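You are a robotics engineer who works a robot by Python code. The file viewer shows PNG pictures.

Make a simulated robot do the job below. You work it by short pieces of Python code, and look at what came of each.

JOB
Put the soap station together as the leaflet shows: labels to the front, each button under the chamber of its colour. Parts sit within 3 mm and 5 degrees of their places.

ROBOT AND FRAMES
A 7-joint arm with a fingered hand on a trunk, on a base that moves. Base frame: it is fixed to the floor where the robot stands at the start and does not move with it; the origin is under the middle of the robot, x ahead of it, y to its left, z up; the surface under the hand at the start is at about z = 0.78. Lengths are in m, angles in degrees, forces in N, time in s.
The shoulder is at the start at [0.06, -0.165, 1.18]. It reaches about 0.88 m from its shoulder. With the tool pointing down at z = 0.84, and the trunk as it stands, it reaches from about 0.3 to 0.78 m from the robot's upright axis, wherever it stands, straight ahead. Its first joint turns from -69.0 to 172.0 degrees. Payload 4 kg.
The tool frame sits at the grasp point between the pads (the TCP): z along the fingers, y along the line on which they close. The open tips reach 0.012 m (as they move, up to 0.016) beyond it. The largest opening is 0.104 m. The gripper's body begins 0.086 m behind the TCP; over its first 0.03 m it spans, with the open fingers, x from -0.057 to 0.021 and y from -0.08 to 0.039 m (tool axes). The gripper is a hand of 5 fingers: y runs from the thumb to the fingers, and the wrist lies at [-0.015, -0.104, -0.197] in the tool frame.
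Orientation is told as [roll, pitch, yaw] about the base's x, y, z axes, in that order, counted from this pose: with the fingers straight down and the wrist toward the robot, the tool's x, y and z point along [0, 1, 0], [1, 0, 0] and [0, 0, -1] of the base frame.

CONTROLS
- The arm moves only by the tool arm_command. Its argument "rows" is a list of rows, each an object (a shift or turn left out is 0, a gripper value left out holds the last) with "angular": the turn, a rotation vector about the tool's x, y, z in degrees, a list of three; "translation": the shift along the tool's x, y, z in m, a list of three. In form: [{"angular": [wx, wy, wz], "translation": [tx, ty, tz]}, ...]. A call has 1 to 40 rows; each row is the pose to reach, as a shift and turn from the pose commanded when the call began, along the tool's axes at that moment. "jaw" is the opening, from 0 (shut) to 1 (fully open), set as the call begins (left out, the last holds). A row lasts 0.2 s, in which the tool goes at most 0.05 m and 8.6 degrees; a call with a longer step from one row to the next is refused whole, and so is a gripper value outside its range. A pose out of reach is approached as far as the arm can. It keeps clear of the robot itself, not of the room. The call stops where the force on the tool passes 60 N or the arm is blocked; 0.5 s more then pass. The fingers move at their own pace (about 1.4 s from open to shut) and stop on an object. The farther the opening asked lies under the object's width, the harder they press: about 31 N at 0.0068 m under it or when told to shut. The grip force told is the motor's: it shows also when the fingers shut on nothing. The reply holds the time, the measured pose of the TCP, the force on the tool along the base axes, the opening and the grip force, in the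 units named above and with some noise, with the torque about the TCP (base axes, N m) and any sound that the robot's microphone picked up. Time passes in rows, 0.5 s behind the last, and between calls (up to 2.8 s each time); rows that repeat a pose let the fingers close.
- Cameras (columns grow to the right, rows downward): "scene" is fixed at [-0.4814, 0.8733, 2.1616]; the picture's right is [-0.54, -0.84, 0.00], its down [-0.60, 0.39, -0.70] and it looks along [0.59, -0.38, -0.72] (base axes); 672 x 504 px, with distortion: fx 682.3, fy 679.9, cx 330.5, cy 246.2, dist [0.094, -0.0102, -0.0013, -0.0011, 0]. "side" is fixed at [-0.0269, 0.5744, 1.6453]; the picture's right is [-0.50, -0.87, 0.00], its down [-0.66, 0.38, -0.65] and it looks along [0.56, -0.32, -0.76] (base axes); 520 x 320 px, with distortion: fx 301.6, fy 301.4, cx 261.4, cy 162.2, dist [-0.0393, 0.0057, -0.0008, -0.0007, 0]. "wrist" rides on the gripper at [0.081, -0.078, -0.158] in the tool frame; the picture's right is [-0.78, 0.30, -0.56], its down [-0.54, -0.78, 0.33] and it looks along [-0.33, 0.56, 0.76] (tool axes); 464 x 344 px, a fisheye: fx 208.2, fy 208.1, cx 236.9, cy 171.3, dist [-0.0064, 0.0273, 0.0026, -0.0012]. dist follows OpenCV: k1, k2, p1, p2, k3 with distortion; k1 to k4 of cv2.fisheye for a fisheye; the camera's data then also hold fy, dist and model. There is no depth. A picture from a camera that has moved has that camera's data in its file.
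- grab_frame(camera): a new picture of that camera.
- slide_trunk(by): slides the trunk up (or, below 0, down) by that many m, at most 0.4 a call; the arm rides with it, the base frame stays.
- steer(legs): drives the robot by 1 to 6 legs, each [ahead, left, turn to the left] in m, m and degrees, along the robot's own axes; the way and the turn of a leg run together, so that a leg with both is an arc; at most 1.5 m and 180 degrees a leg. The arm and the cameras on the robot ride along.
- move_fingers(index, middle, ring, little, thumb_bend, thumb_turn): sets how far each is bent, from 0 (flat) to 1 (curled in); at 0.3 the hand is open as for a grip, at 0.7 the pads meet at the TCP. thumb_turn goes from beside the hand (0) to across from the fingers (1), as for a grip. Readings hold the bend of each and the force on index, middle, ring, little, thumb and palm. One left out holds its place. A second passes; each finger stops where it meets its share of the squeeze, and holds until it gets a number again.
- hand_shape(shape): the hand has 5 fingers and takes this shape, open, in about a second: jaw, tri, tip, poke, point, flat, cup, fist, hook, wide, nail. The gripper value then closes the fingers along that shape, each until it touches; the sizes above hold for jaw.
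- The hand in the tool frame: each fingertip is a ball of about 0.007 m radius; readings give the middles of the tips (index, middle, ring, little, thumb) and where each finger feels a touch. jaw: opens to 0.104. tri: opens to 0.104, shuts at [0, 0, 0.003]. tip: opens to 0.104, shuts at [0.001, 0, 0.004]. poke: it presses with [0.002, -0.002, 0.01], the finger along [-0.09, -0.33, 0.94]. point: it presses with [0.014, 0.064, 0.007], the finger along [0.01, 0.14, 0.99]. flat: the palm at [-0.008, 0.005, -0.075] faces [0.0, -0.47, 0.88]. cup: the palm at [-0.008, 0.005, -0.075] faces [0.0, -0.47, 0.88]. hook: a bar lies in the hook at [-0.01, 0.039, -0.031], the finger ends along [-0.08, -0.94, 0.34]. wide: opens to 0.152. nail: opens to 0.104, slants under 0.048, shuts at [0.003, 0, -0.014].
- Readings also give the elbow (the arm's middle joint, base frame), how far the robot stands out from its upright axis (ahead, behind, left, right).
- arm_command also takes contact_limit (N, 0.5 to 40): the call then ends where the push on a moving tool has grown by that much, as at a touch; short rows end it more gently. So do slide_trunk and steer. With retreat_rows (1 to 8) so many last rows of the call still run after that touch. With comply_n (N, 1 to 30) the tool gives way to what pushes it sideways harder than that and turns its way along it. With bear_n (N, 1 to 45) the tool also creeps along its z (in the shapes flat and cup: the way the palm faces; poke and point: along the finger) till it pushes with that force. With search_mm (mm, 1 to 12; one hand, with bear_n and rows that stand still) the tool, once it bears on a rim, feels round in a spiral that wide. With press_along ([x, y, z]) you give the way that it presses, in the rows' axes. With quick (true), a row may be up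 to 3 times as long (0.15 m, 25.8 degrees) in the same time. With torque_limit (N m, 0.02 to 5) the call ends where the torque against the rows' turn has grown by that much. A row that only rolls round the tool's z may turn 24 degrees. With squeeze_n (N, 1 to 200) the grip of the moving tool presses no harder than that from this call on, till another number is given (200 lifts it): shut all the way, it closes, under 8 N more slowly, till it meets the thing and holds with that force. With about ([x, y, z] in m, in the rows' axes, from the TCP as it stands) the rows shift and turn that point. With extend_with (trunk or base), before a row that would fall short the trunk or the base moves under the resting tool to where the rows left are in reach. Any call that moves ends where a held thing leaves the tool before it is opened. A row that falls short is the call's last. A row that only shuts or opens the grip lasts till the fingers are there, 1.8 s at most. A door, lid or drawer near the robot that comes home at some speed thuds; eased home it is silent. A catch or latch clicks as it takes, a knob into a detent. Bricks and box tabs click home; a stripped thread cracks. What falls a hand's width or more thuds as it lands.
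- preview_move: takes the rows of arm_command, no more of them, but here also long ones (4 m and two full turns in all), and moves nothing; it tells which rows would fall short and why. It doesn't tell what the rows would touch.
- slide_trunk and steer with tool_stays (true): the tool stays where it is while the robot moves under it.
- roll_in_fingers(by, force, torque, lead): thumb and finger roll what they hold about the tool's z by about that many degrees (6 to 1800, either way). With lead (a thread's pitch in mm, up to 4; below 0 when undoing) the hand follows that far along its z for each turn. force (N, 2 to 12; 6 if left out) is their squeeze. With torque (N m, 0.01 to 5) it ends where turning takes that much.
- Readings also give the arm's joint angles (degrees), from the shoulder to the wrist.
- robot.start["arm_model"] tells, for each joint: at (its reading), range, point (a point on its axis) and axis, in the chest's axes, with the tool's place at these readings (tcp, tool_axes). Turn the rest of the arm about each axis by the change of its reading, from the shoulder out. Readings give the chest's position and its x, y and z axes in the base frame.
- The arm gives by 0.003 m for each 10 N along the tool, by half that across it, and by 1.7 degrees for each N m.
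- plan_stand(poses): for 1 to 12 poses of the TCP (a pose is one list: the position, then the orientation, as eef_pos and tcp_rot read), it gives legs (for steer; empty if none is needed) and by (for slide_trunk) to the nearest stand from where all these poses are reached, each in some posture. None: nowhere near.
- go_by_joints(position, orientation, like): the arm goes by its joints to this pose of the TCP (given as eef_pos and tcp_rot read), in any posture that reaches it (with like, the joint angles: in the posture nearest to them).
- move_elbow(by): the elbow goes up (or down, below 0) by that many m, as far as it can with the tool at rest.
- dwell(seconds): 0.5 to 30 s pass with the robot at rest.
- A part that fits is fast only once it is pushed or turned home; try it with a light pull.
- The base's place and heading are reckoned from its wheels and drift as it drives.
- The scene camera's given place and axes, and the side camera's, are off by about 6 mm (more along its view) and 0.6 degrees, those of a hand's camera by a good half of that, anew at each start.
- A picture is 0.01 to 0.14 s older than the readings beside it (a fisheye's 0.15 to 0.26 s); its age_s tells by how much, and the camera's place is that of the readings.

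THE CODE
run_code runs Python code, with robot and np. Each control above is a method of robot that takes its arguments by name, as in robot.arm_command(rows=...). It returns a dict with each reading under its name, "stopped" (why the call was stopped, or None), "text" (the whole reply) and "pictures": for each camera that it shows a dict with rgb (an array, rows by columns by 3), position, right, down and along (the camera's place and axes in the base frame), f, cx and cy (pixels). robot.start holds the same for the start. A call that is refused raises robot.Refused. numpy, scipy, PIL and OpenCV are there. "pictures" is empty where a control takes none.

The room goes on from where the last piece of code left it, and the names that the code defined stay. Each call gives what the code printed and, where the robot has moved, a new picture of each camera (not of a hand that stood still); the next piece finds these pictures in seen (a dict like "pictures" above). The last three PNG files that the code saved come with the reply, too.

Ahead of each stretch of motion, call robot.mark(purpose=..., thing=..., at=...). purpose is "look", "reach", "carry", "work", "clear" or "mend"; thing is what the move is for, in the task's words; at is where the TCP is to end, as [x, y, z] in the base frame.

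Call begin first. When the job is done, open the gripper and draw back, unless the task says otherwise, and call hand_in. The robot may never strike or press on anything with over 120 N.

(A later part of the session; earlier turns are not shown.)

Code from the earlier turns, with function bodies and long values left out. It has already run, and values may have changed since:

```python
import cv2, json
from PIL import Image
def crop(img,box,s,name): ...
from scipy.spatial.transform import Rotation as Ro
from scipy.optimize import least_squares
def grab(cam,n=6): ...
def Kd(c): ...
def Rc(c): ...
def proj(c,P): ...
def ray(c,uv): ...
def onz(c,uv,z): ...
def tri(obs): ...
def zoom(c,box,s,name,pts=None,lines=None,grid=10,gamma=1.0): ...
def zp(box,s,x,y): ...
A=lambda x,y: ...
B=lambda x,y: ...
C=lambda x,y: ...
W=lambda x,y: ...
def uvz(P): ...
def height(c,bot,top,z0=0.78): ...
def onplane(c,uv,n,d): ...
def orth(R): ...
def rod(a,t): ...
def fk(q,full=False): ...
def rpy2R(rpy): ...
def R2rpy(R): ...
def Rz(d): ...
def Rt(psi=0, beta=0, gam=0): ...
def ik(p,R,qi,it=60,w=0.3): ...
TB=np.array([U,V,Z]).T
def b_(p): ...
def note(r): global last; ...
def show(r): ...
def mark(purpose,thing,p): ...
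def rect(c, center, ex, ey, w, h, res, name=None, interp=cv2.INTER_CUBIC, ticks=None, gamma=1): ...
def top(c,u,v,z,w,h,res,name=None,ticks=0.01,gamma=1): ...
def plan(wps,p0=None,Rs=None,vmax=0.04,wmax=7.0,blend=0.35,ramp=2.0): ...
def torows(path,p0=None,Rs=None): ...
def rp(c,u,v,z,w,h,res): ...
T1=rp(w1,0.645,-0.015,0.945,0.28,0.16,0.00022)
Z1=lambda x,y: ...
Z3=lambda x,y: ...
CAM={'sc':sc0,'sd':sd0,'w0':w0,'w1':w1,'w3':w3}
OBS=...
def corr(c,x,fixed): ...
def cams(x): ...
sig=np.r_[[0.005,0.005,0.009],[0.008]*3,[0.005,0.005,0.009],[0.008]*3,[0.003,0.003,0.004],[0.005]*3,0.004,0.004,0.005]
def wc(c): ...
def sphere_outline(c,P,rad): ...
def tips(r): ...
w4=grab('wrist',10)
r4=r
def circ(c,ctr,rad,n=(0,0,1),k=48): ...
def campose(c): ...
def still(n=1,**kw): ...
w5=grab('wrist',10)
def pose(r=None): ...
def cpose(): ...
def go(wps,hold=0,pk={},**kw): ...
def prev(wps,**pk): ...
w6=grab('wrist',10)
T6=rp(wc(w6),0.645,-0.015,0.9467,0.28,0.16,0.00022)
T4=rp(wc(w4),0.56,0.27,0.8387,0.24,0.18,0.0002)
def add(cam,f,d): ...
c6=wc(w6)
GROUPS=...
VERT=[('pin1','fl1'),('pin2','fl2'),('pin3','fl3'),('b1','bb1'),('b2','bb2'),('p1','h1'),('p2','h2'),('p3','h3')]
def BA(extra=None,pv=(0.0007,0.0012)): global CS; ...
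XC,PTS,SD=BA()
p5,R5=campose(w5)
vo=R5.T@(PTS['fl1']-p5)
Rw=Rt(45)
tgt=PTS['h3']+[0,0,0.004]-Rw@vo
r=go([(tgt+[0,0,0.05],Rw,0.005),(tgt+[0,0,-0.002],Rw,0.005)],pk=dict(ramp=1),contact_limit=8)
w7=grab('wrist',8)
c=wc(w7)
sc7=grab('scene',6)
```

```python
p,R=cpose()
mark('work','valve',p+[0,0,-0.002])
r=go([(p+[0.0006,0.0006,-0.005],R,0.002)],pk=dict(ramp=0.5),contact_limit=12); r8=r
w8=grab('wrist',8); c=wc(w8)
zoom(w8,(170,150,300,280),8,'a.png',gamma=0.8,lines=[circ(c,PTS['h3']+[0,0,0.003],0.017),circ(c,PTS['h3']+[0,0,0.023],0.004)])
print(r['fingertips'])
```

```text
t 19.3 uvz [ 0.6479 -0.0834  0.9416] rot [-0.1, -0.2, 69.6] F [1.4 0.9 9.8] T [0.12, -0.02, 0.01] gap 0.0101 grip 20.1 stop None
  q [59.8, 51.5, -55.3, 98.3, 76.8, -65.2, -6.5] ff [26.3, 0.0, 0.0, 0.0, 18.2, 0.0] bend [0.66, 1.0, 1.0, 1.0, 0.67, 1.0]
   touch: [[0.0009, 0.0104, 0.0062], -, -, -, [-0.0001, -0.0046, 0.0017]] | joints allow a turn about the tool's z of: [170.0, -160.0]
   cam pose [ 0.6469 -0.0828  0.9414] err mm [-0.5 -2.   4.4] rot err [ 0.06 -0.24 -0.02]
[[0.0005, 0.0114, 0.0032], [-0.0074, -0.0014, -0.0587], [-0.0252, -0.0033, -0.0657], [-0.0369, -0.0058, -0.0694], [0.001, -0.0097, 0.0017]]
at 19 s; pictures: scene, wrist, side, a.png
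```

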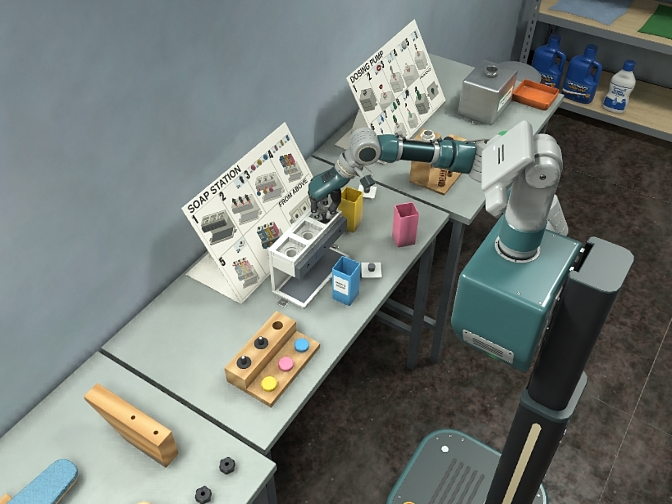

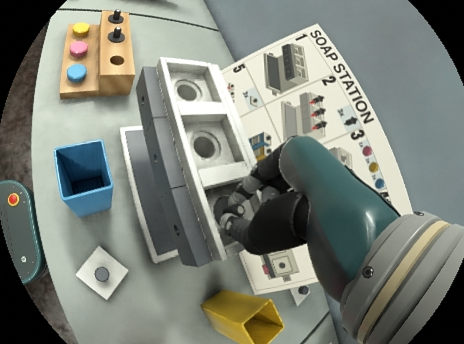

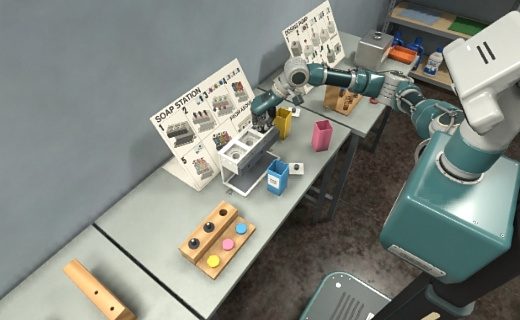

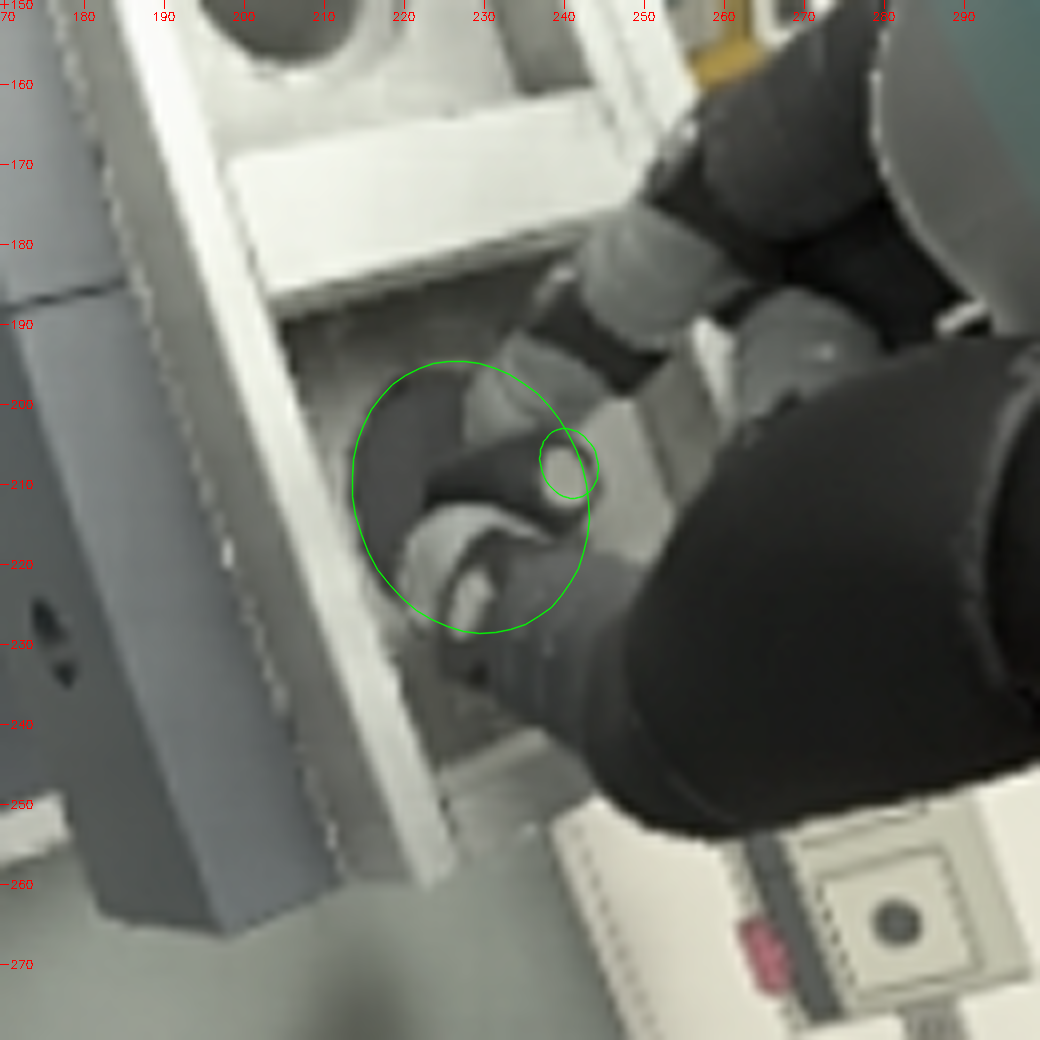

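```python
CMD=(p+[0.0006,0.0006,-0.005],R)
def go(wps,hold=0,pre=0,pk={},frm=None,**kw):
    global CMD
    p0,Rs=cpose() if frm is None else frm
    path=plan(wps,p0,Rs,**pk); path=[(p0,Rs)]*pre+path+[path[-1]]*hold
    r=note(robot.arm_command(rows=torows(path,p0,Rs),**kw)); show(r); CMD=path[-1]
    p,R=cpose(); print('   cam pose',p,'err mm',np.round((p-path[-1][0])*1000,1),'rot err',Ro.from_matrix(R@path[-1][1].T).as_rotvec(degrees=True).round(2)); return r
VO=np.array([-0.001,0.0025,0.0145])
def release_valve():
    p,R=cpose()
    mark('clear','valve',(p[0],p[1],0.98))
    return go([((p[0],p[1]+0.0005,p[2]+0.001),R,0.004),((p[0],p[1]+0.0005,0.98),R,0.02)],frm=CMD,pre=1,jaw=0.185,pk=dict(ramp=1,blend=0))
def reach_valve(n):
    g=PTS[n]-Rt(45)@VO
    mark('reach','valve',g)
    return go([((0.62,0.17,0.99),Rt(45)),(g+[0,-0.005,0.06],Rt(45)),(g+[0,0,0.025],Rt(45),0.025),(g,Rt(45),0.015)],jaw=0.31)
r=release_valve(); w9=grab('wrist',6); c=wc(w9)
zoom(w9,(150,150,280,280),8,'a.png',gamma=0.8,lines=[circ(c,PTS['h3']+[0,0,0.003],0.017),circ(c,PTS['h3']+[0,0,0.023],0.004)])
if not r['stopped']:
    r=reach_valve('fl2'); w10=grab('wrist',6); c=wc(w10); tp=tips(r)
    zoom(w10,(190,165,280,265),10,'b.png',lines=[sphere_outline(c,tp[i],0.007) for i in(0,4)]+[circ(c,PTS['fl2'],0.017),circ(c,PTS['pin2'],0.004)],gamma=0.7)
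```

```text
t 22.7 uvz [ 0.6468 -0.0847  0.9784] rot [-0.3, -0.1, 69.6] F [-0.3  0.1  1.1] T [-0.02, 0.0, 0.01] gap 0.0194 grip 0.1 stop None
  q [63.1, 51.7, -53.7, 99.4, 78.3, -69.5, -5.0] ff [0.1, 0.1, 0.0, 0.1, 0.1, 0.0] bend [0.62, 0.96, 0.98, 0.98, 0.62, 1.0]
   joints allow a turn about the tool's z of: [180.0, -160.0]
   cam pose [ 0.6466 -0.0835  0.9784] err mm [-0.3 -1.2 -1.6] rot err [-0.15 -0.22 -0.07]
t 26.1 uvz [0.5905 0.2758 0.8526] rot [0.0, 0.2, 69.2] F [-0.3  0.5 -0.2] T [0.01, -0.01, 0.0] gap 0.0298 grip 0.1 stop None
  q [60.2, 6.0, -75.4, 86.9, 40.3, -66.5, 32.7] ff [0.0, 0.1, 0.1, 0.0, 0.0, 0.1] bend [0.57, 0.93, 0.95, 0.96, 0.59, 1.0]
   joints allow a turn about the tool's z of: [100.0, -100.0]
   cam pose [0.5926 0.276  0.8528] err mm [ 3.7  0.9 -0.4] rot err [-0.19  0.15 -0.12]
at 26 s; pictures: scene, wrist, side, a.png, b.png
```

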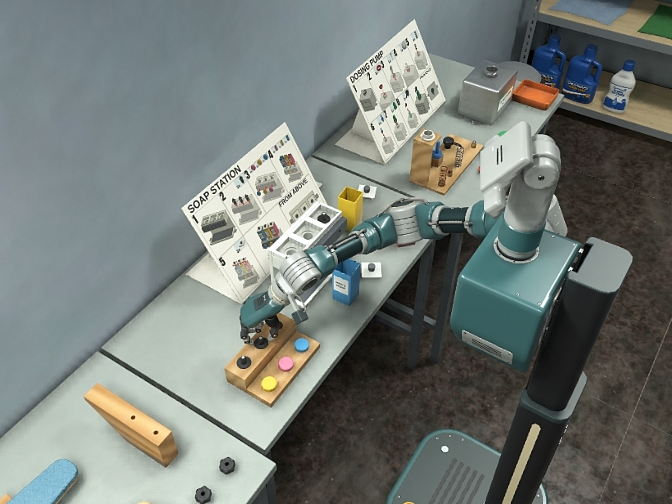

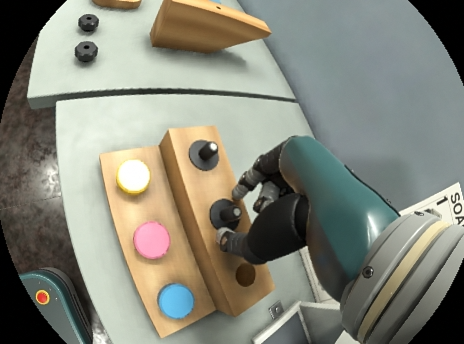

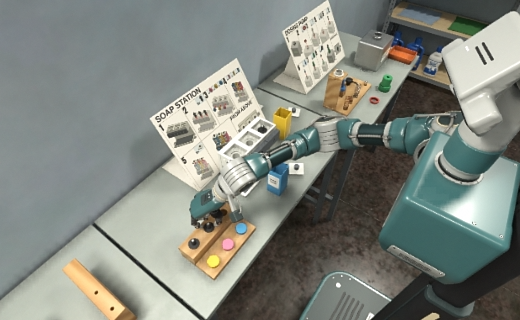

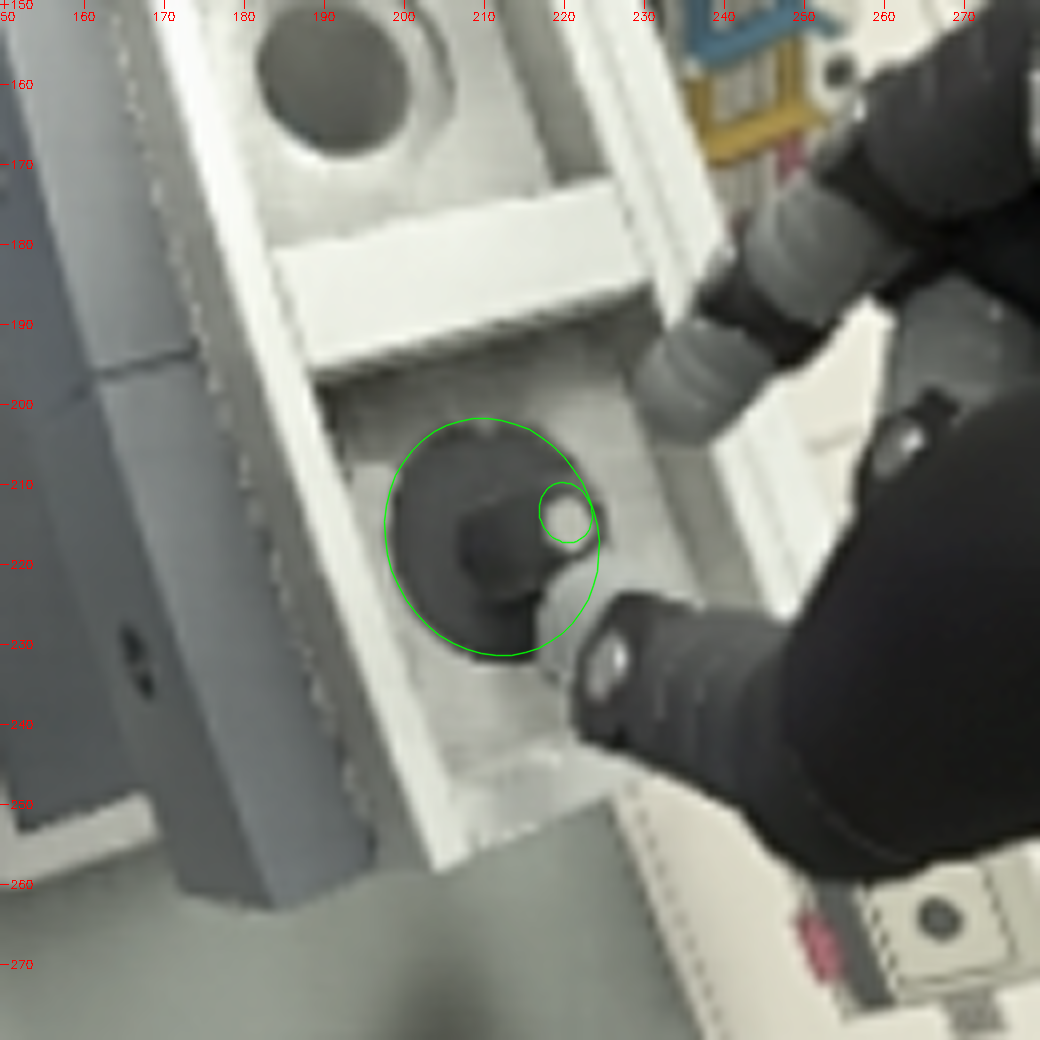

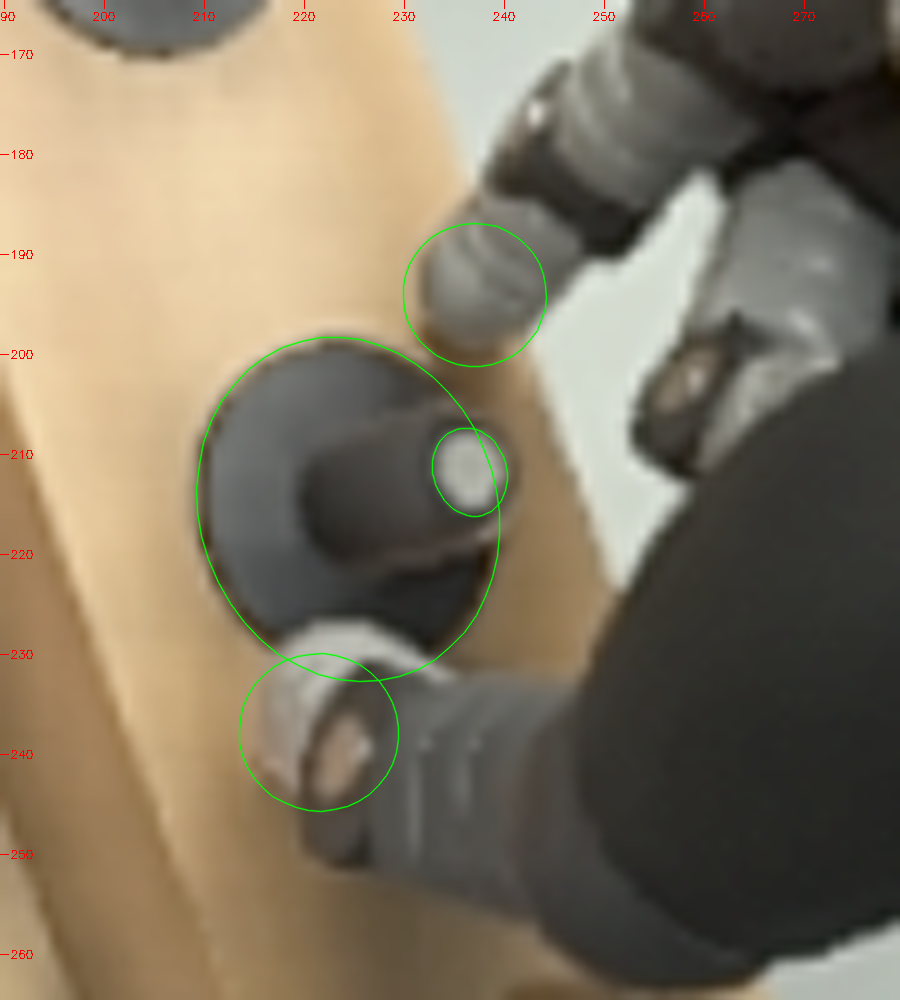

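```python
def grip_valve(n):
    g=PTS[n]-Rt(45)@VO; p,R=cpose()
    mark('reach','valve',g)
    if np.linalg.norm(g-p)>0.001:
        r=note(robot.arm_command(rows=torows([(g,Rt(45))]*4,p,R),jaw=0,squeeze_n=20)); show(r)
    else: r=still(1,jaw=0,squeeze_n=20)
    p,R=cpose(); vo=R.T@(PTS[n]-p); print('valve in tool',vo); return r,vo
r,vo=grip_valve('fl2'); w11=grab('wrist',6); c=wc(w11)
zoom(w11,(190,165,280,265),10,'a.png',lines=[circ(c,PTS['fl2'],0.017),circ(c,PTS['pin2'],0.004)],gamma=0.7)
def carry_valve(h,vo):
    p,R=cpose(); tgt=PTS[h]+[0,0,0.003]-Rt(45)@vo
    mark('carry','valve',tgt)
    return go([(p+[0,0,0.065],Rt(45),0.02),((0.60,min(p[1],0.22),1.035),Rt(45)),((tgt[0],tgt[1]+0.015,1.035),Rt(45)),(tgt+[0,0,0.062],Rt(45),0.02)])
if 0.008<r['finger_gap']<0.013 and r['finger forces'][0]>10:
    r=carry_valve('h2',vo); w12=grab('wrist',6); c=wc(w12); p,R=cpose(); sc=grab('scene',4)
    zoom(w12,(170,160,280,265),9,'b.png',lines=[circ(c,p+R@vo,0.017,R[:,2]),circ(c,p+R@(vo-[0,0,0.02]),0.004,R[:,2]),circ(c,PTS['h2'],0.012)],gamma=0.7)
    zoom(sc,(275,185,345,255),12,'c.png',gamma=0.8)
```

```text
t 27.4 uvz [0.5859 0.2739 0.854 ] rot [-0.1, 0.2, 69.2] F [ 0.3 -0.9  1. ] T [0.01, 0.03, -0.01] gap 0.0105 grip 14.4 stop None
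  q [60.0, 6.6, -75.4, 88.3, 40.0, -67.0, 33.3] ff [4.6, 0.0, 0.1, 0.0, 3.8, 0.0] bend [0.64, 0.93, 0.95, 0.96, 0.68, 1.0]
   mean force: [0.2, 0.48, 0.3] | touch: [[-0.0002, 0.0105, 0.0042], -, -, -, [-0.0004, -0.0039, 0.003]] | joints allow a turn about the tool's z of: [100.0, -100.0]
valve in tool [-0.0008  0.0047  0.0155]
at 27 s; pictures: scene, wrist, side, a.png
```

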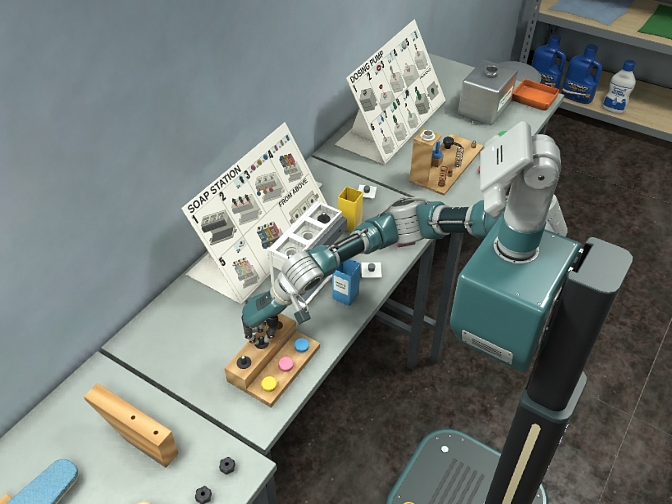

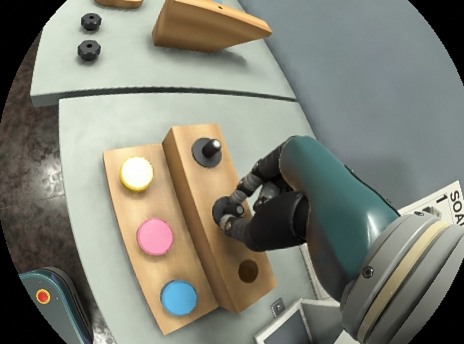

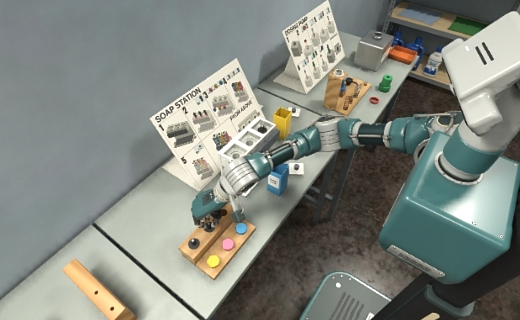

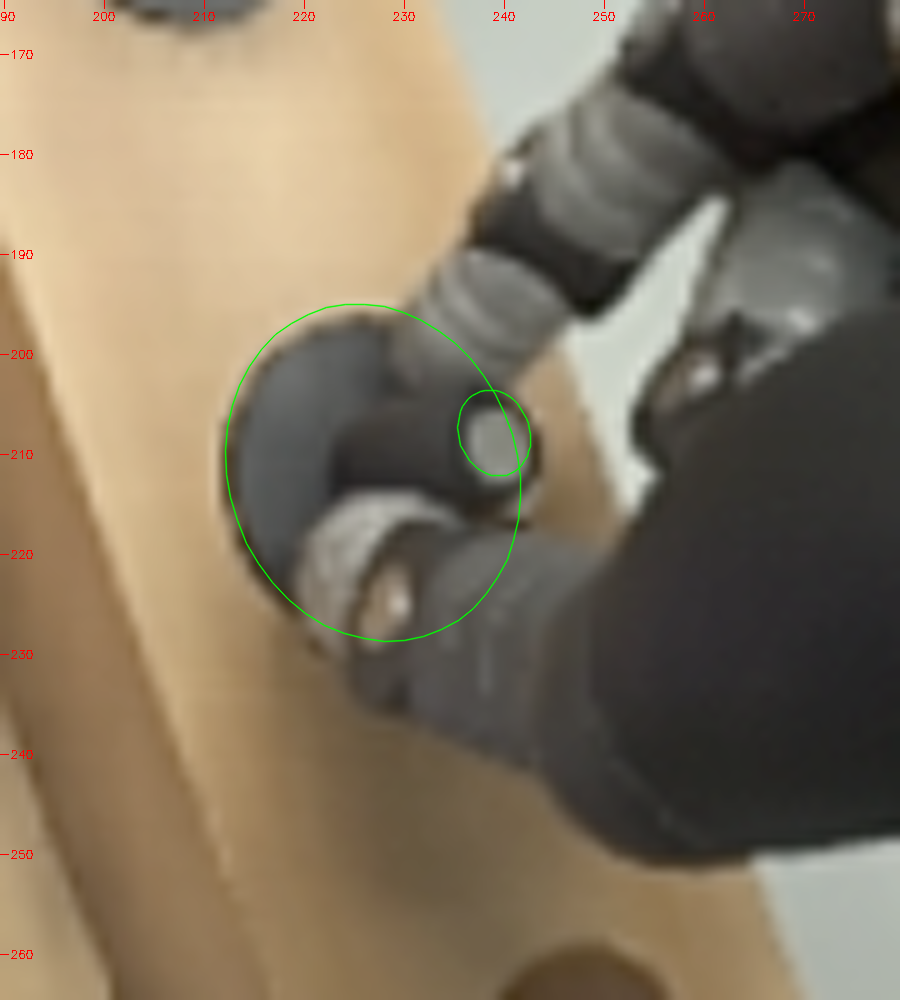

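```python
p,R=cpose(); print(p, R.T@(PTS['fl2']-p))
vo=np.array([-0.001,0.0035,0.015])
def carry_valve(h,vo,pre=0):
    p,R=cpose(); tgt=PTS[h]+[0,0,0.003]-Rt(45)@vo
    mark('carry','valve',tgt)
    return go([(p+[0,0,0.065],Rt(45),0.02),((0.60,min(p[1],0.22),1.035),Rt(45)),((tgt[0],tgt[1]+0.015,1.035),Rt(45)),(tgt+[0,0,0.062],Rt(45),0.02)],pre=pre)
r=carry_valve('h2',vo,1); w12=grab('wrist',6); c=wc(w12); p,R=cpose(); sc=grab('scene',4)
zoom(w12,(170,160,280,265),9,'b.png',lines=[circ(c,p+R@vo,0.017,R[:,2]),circ(c,p+R@(vo-[0,0,0.02]),0.004,R[:,2]),circ(c,PTS['h2'],0.012)],gamma=0.7)
zoom(sc,(275,185,345,255),12,'c.png',gamma=0.8)
```

```text
[0.5876 0.2735 0.8542] [-0.0008  0.0047  0.0155]
t 29.0 uvz [0.5862 0.2727 0.9026] rot [-0.1, -0.3, 69.6] F [0.6 0.7 0.1] T [0.02, 0.02, 0.01] gap 0.0001 grip 3.7 stop stopped in row 6: the held thing left the tool; the commanded pose is now the measured one
  q [64.0, 6.9, -73.1, 91.8, 43.5, -71.4, 33.7] ff [0.0, 0.0, 0.0, 0.0, 0.0, 0.1] bend [0.68, 0.93, 0.95, 0.97, 0.7, 1.0]
   joints allow a turn about the tool's z of: [110.0, -110.0] | stopped in row 6: the held thing left the tool; the commanded pose is now the measured one
   cam pose [0.5862 0.2732 0.9029] err mm [ -61.4  283.4 -102.7] rot err [ 0.22 -0.29  0.27]
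at 29 s; pictures: scene, wrist, side, b.png, c.png
```

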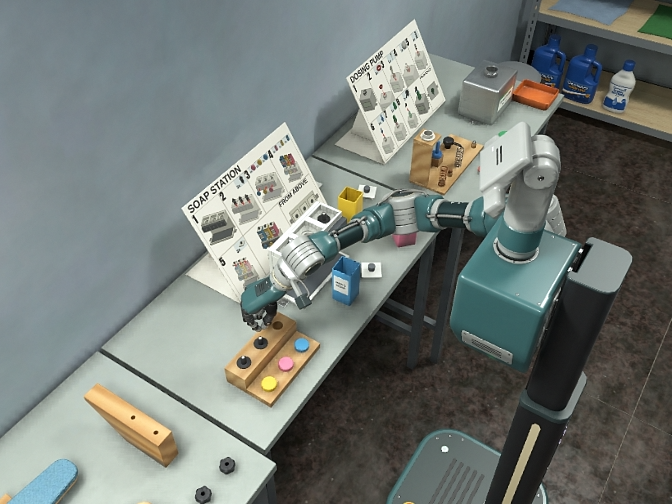

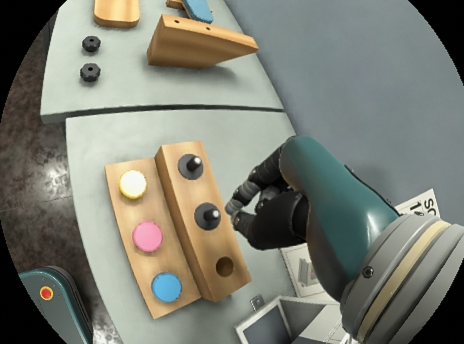

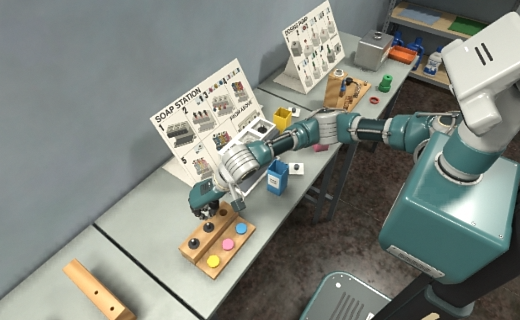

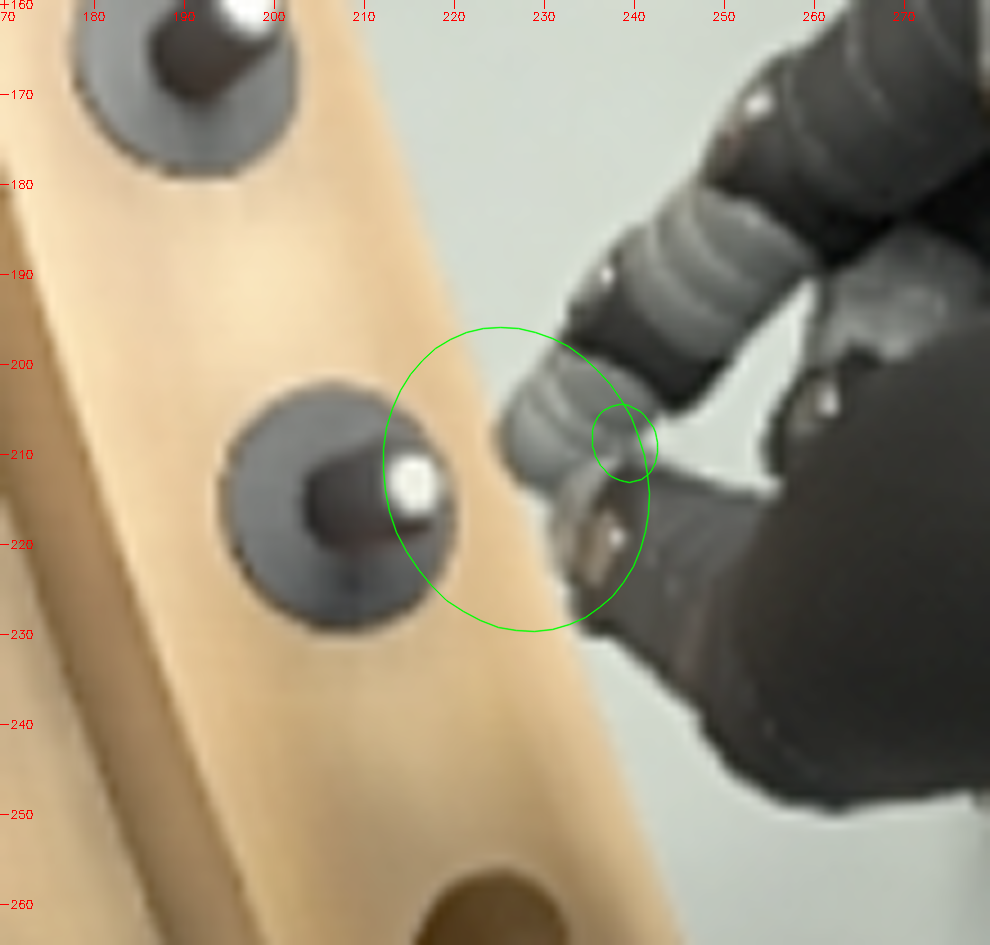

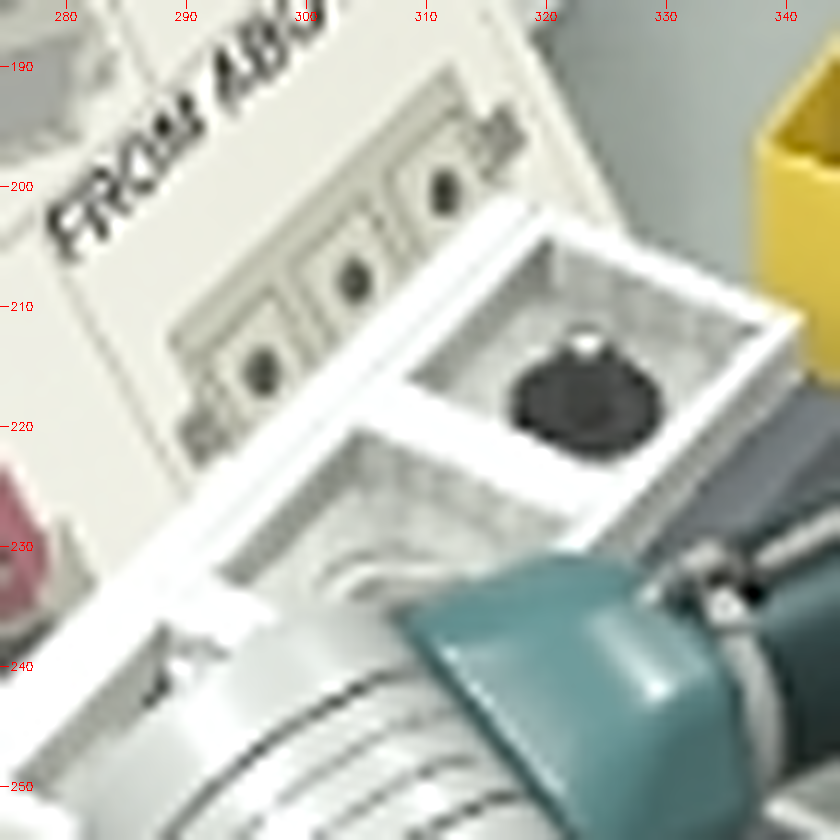

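```python
g=PTS['fl2']-Rt(45)@np.array([-0.001,0.0025,0.0138])
mark('mend','valve',g)
r=go([(g+[0,0,0.03],Rt(45),0.008),(g,Rt(45),0.012)],jaw=0.31,hold=1)
w13=grab('wrist',6); c=wc(w13); p,R=cpose(); print(R.T@(PTS['fl2']-p))
zoom(w13,(190,165,280,265),10,'b.png',lines=[circ(c,PTS['fl2'],0.017),circ(c,PTS['pin2'],0.004)],gamma=0.7)
```

```text
t 31.2 uvz [0.5885 0.2737 0.8523] rot [0.1, -0.2, 69.1] F [ 0.1  0.6 -0.6] T [0.01, 0.01, 0.01] gap 0.0282 grip 0.0 stop None
  q [59.6, 6.7, -75.3, 88.2, 39.5, -66.4, 33.2] ff [0.0, 0.0, 0.0, 0.0, 0.0, 0.0] bend [0.57, 0.93, 0.95, 0.96, 0.59, 1.0]
   joints allow a turn about the tool's z of: [100.0, -100.0]
   cam pose [0.5893 0.2743 0.8528] err mm [ 0.4 -0.7  0.3] rot err [ 0.18 -0.05 -0.25]
[-0.0002  0.0027  0.0141]
at 31 s; pictures: scene, wrist, side, b.png
```

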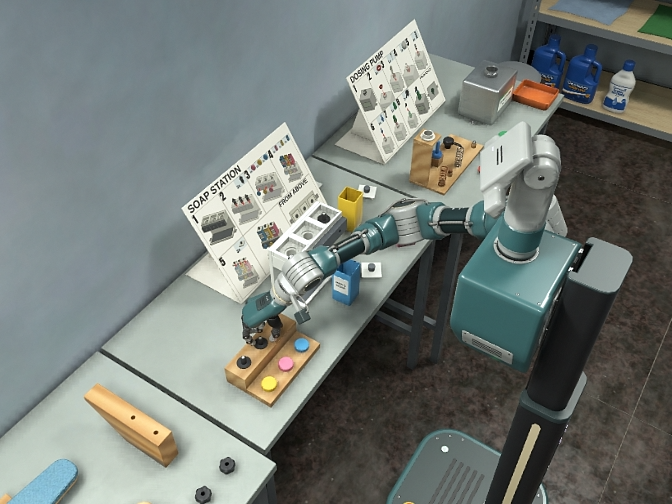

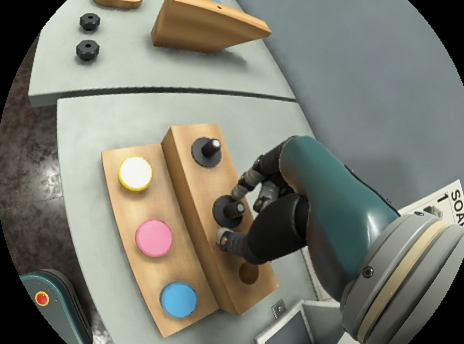

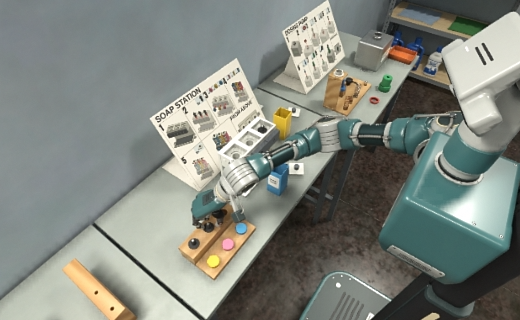

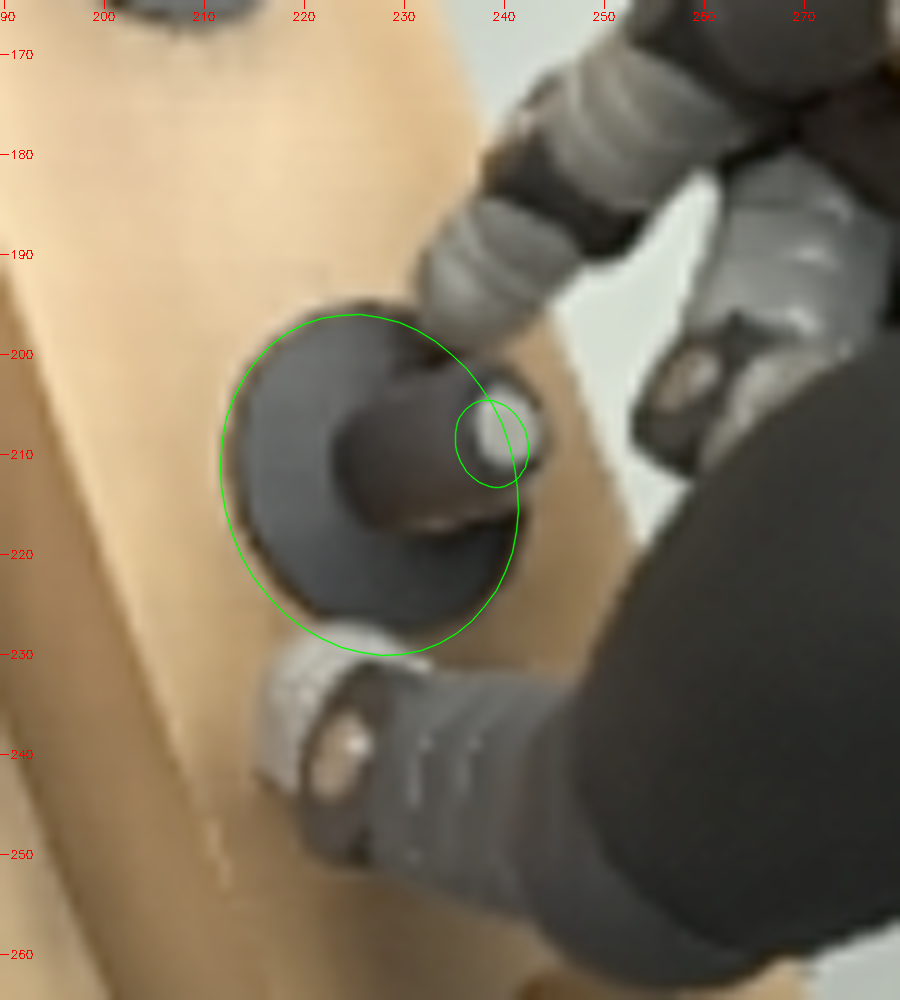

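```python
r=still(1,jaw=0,squeeze_n=20); print(r['fingertips'])
w14=grab('wrist',6); c=wc(w14); p,R=cpose(); print(R.T@(PTS['fl2']-p))
zoom(w14,(190,165,280,265),10,'b.png',lines=[circ(c,PTS['fl2'],0.017),circ(c,PTS['pin2'],0.004)],gamma=0.7)
```

```text
t 32.7 uvz [0.5877 0.2757 0.8518] rot [0.1, -0.4, 69.1] F [-0.4  2.   0. ] T [0.1, 0.04, -0.01] gap 0.0072 grip 15.0 stop None
  q [59.6, 6.6, -75.3, 88.2, 39.5, -66.3, 33.2] ff [18.7, 0.0, 0.0, 0.0, 14.3, 0.1] bend [0.68, 0.96, 0.98, 0.99, 0.67, 1.0]
   mean force: [-0.06, 1.07, 0.23] | touch: [[0.0015, 0.0072, 0.0049], -, -, -, [-0.0038, -0.0048, 0.0016]] | joints allow a turn about the tool's z of: [100.0, -100.0]
[[0.0042, 0.0094, 0.004], [-0.0091, -0.0028, -0.0519], [-0.0253, -0.007, -0.0596], [-0.0353, -0.0082, -0.0657], [-0.004, -0.01, 0.0021]]
[-0.0028  0.002   0.0136]
at 33 s; pictures: scene, wrist, side, b.png
```

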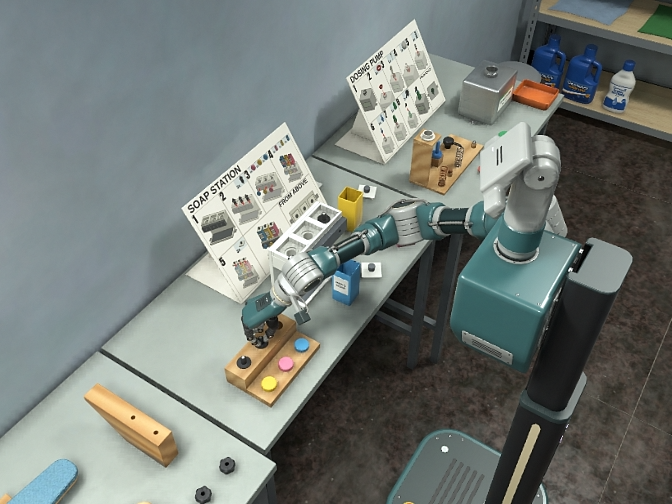

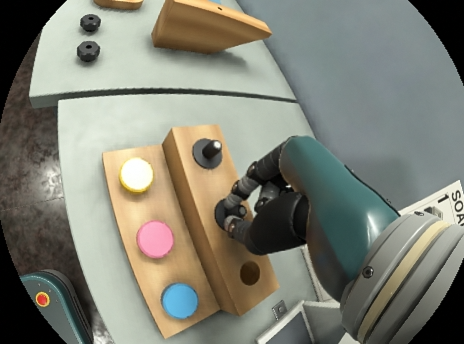

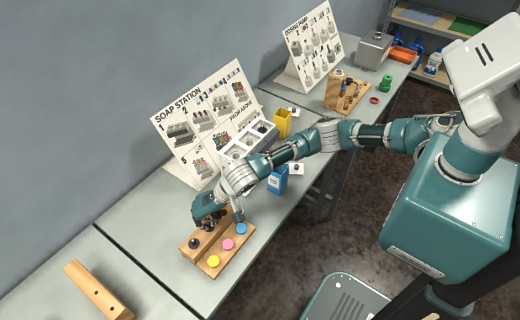

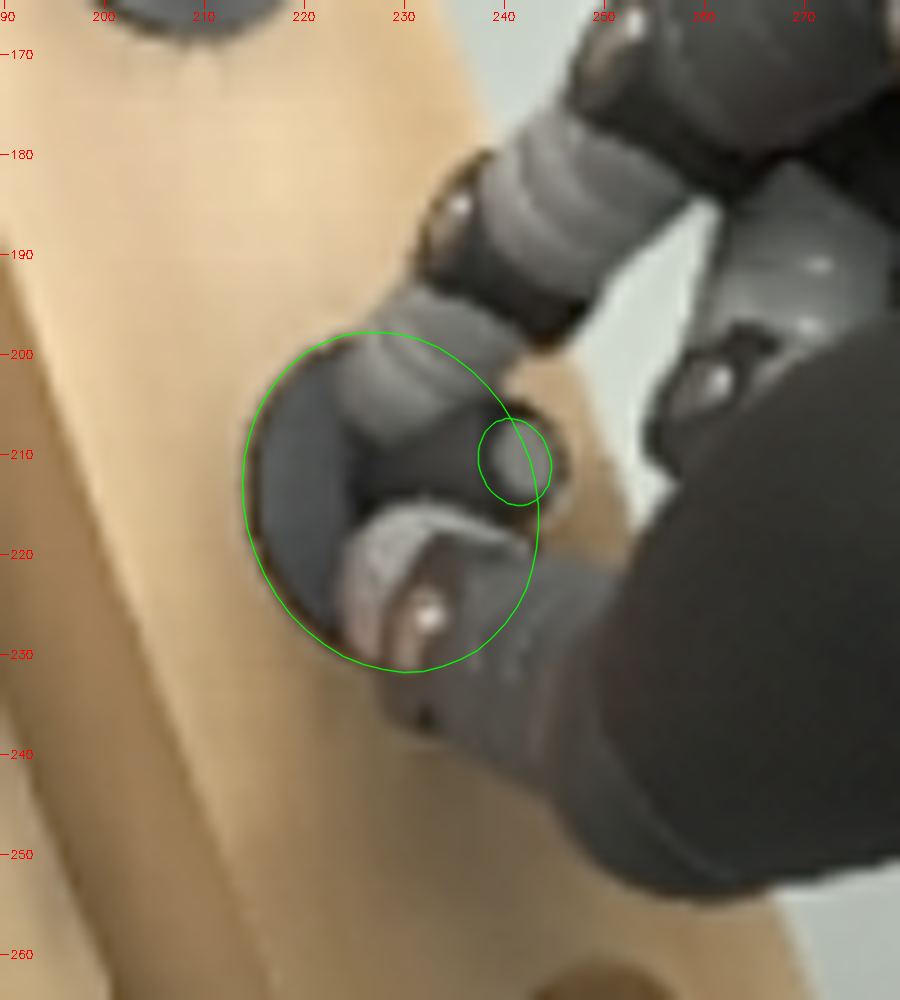

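```python
def blob(c,guess,rad=6,bright=True):
    g=cv2.cvtColor(c['rgb'],cv2.COLOR_RGB2GRAY).astype(float); x,y=guess
    for it in range(4):
        ys,xs=np.mgrid[int(y)-rad:int(y)+rad+2,int(x)-rad:int(x)+rad+2]; v=g[ys,xs]; m=np.hypot(xs-x,ys-y)<=rad
        if not bright: v=255-v
        lo,hi=np.percentile(v[m],10),np.percentile(v[m],92); w=np.clip((v-(0.65*lo+0.35*hi))/(0.4*(hi-lo)),0,1)*m
        x,y=(w*xs).sum()/w.sum(),(w*ys).sum()/w.sum()
    return np.array([x,y])
def pin_in_tool(w,guess=(239.5,209),z=0.8587):
    c=wc(w); P=uvz(onz(c,blob(w,guess,5),z)[0]); p,R=campose(w); return R.T@(P-p)
for w in (w4,w5,w10,w11,w13,w14): print(pin_in_tool(w,(237,211) if w is w10 else (240,209)))
mark('mend','valve',cpose()[0])
r=note(robot.arm_command(rows=[{'translation':[0,0,0],'angular':[0,0,0]}]+[{'translation':[-0.0015,0.0015,0],'angular':[0,0,0]}]*2,jaw=0.22)); show(r); print(r['fingertips'])
w15=grab('wrist',6); print(pin_in_tool(w15))
```

```text
[-0.0014  0.0034 -0.0054]
[-0.0017  0.0029 -0.0055]
[ 0.0009 -0.0005 -0.0059]
[-0.0031  0.005  -0.0045]
[-0.0016  0.0055 -0.0059]
[-0.0071  0.0073 -0.0064]
t 34.1 uvz [0.591  0.2743 0.8506] rot [0.1, -0.2, 69.1] F [ 0.3  0.2 -0.4] T [-0.02, 0.01, -0.02] gap 0.024 grip 0.0 stop None
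  q [59.7, 6.6, -75.2, 87.8, 39.6, -66.2, 32.9] ff [0.1, 0.0, 0.0, 0.0, 0.0, 0.0] bend [0.6, 0.93, 0.95, 0.96, 0.61, 1.0]
   joints allow a turn about the tool's z of: [100.0, -100.0]
[[-0.0002, 0.0198, 0.0037], [-0.0095, -0.0035, -0.0483], [-0.0248, -0.0074, -0.0548], [-0.0362, -0.0076, -0.0617], [0.0, -0.0188, 0.0032]]
[-0.0021  0.0036 -0.0061]
at 34 s; pictures: scene, wrist, side
```

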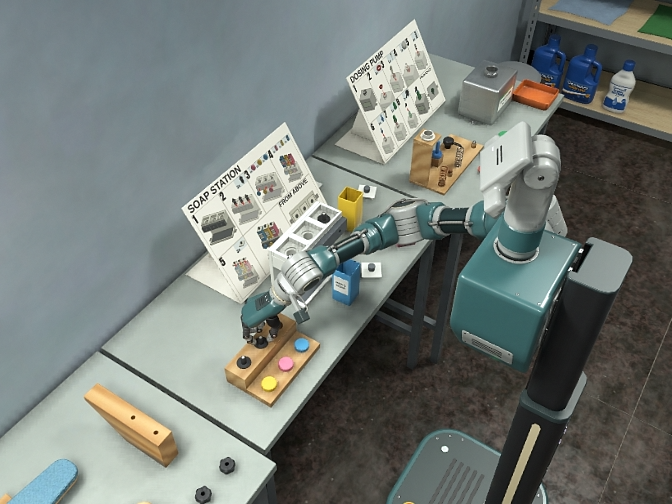

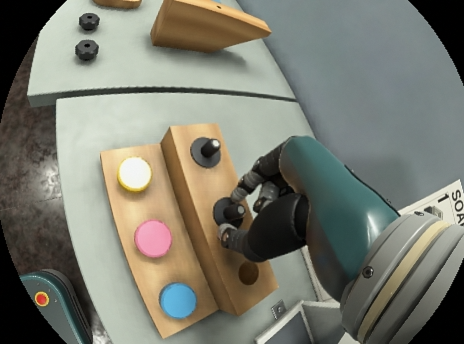

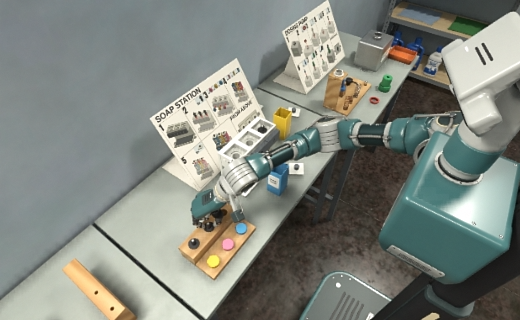

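```python
c=wc(w15); p,R=cpose(); print(p,R.T@(PTS['fl2']-p))
def toolcirc(w,o,rad,n=(0,0,1)):
    p,R=campose(w); return circ(wc(w),p+R@np.array(o),rad,R@np.array(n,float))
def toolsph(w,o,rad=0.007):
    p,R=campose(w); return sphere_outline(wc(w),b_(p+R@np.array(o)),rad)
ims=[]
for w,rr in ((w4,r4),(w15,last)):
    p,R=campose(w); h=p[2]-0.8387
    ims.append(zoom(w,(200,180,260,250),10,None,lines=[toolcirc(w,(0,0,h),0.0168),toolcirc(w,(0,0,h-0.02),0.004)]+[toolsph(w,rr['fingertips'][i]) for i in (0,4)],gamma=0.7))
Image.fromarray(np.hstack(ims)).save('a.png')
p,R=campose(w15)
rect(wc(w15),(p[0],p[1],0.8387),-R[:,0],R[:,1],0.08,0.08,0.0001,'b.png',gamma=0.7)
```

```text
[0.5902 0.2743 0.8526] [0.0004 0.0021 0.0139]
at 34 s; pictures: a.png, b.png
```

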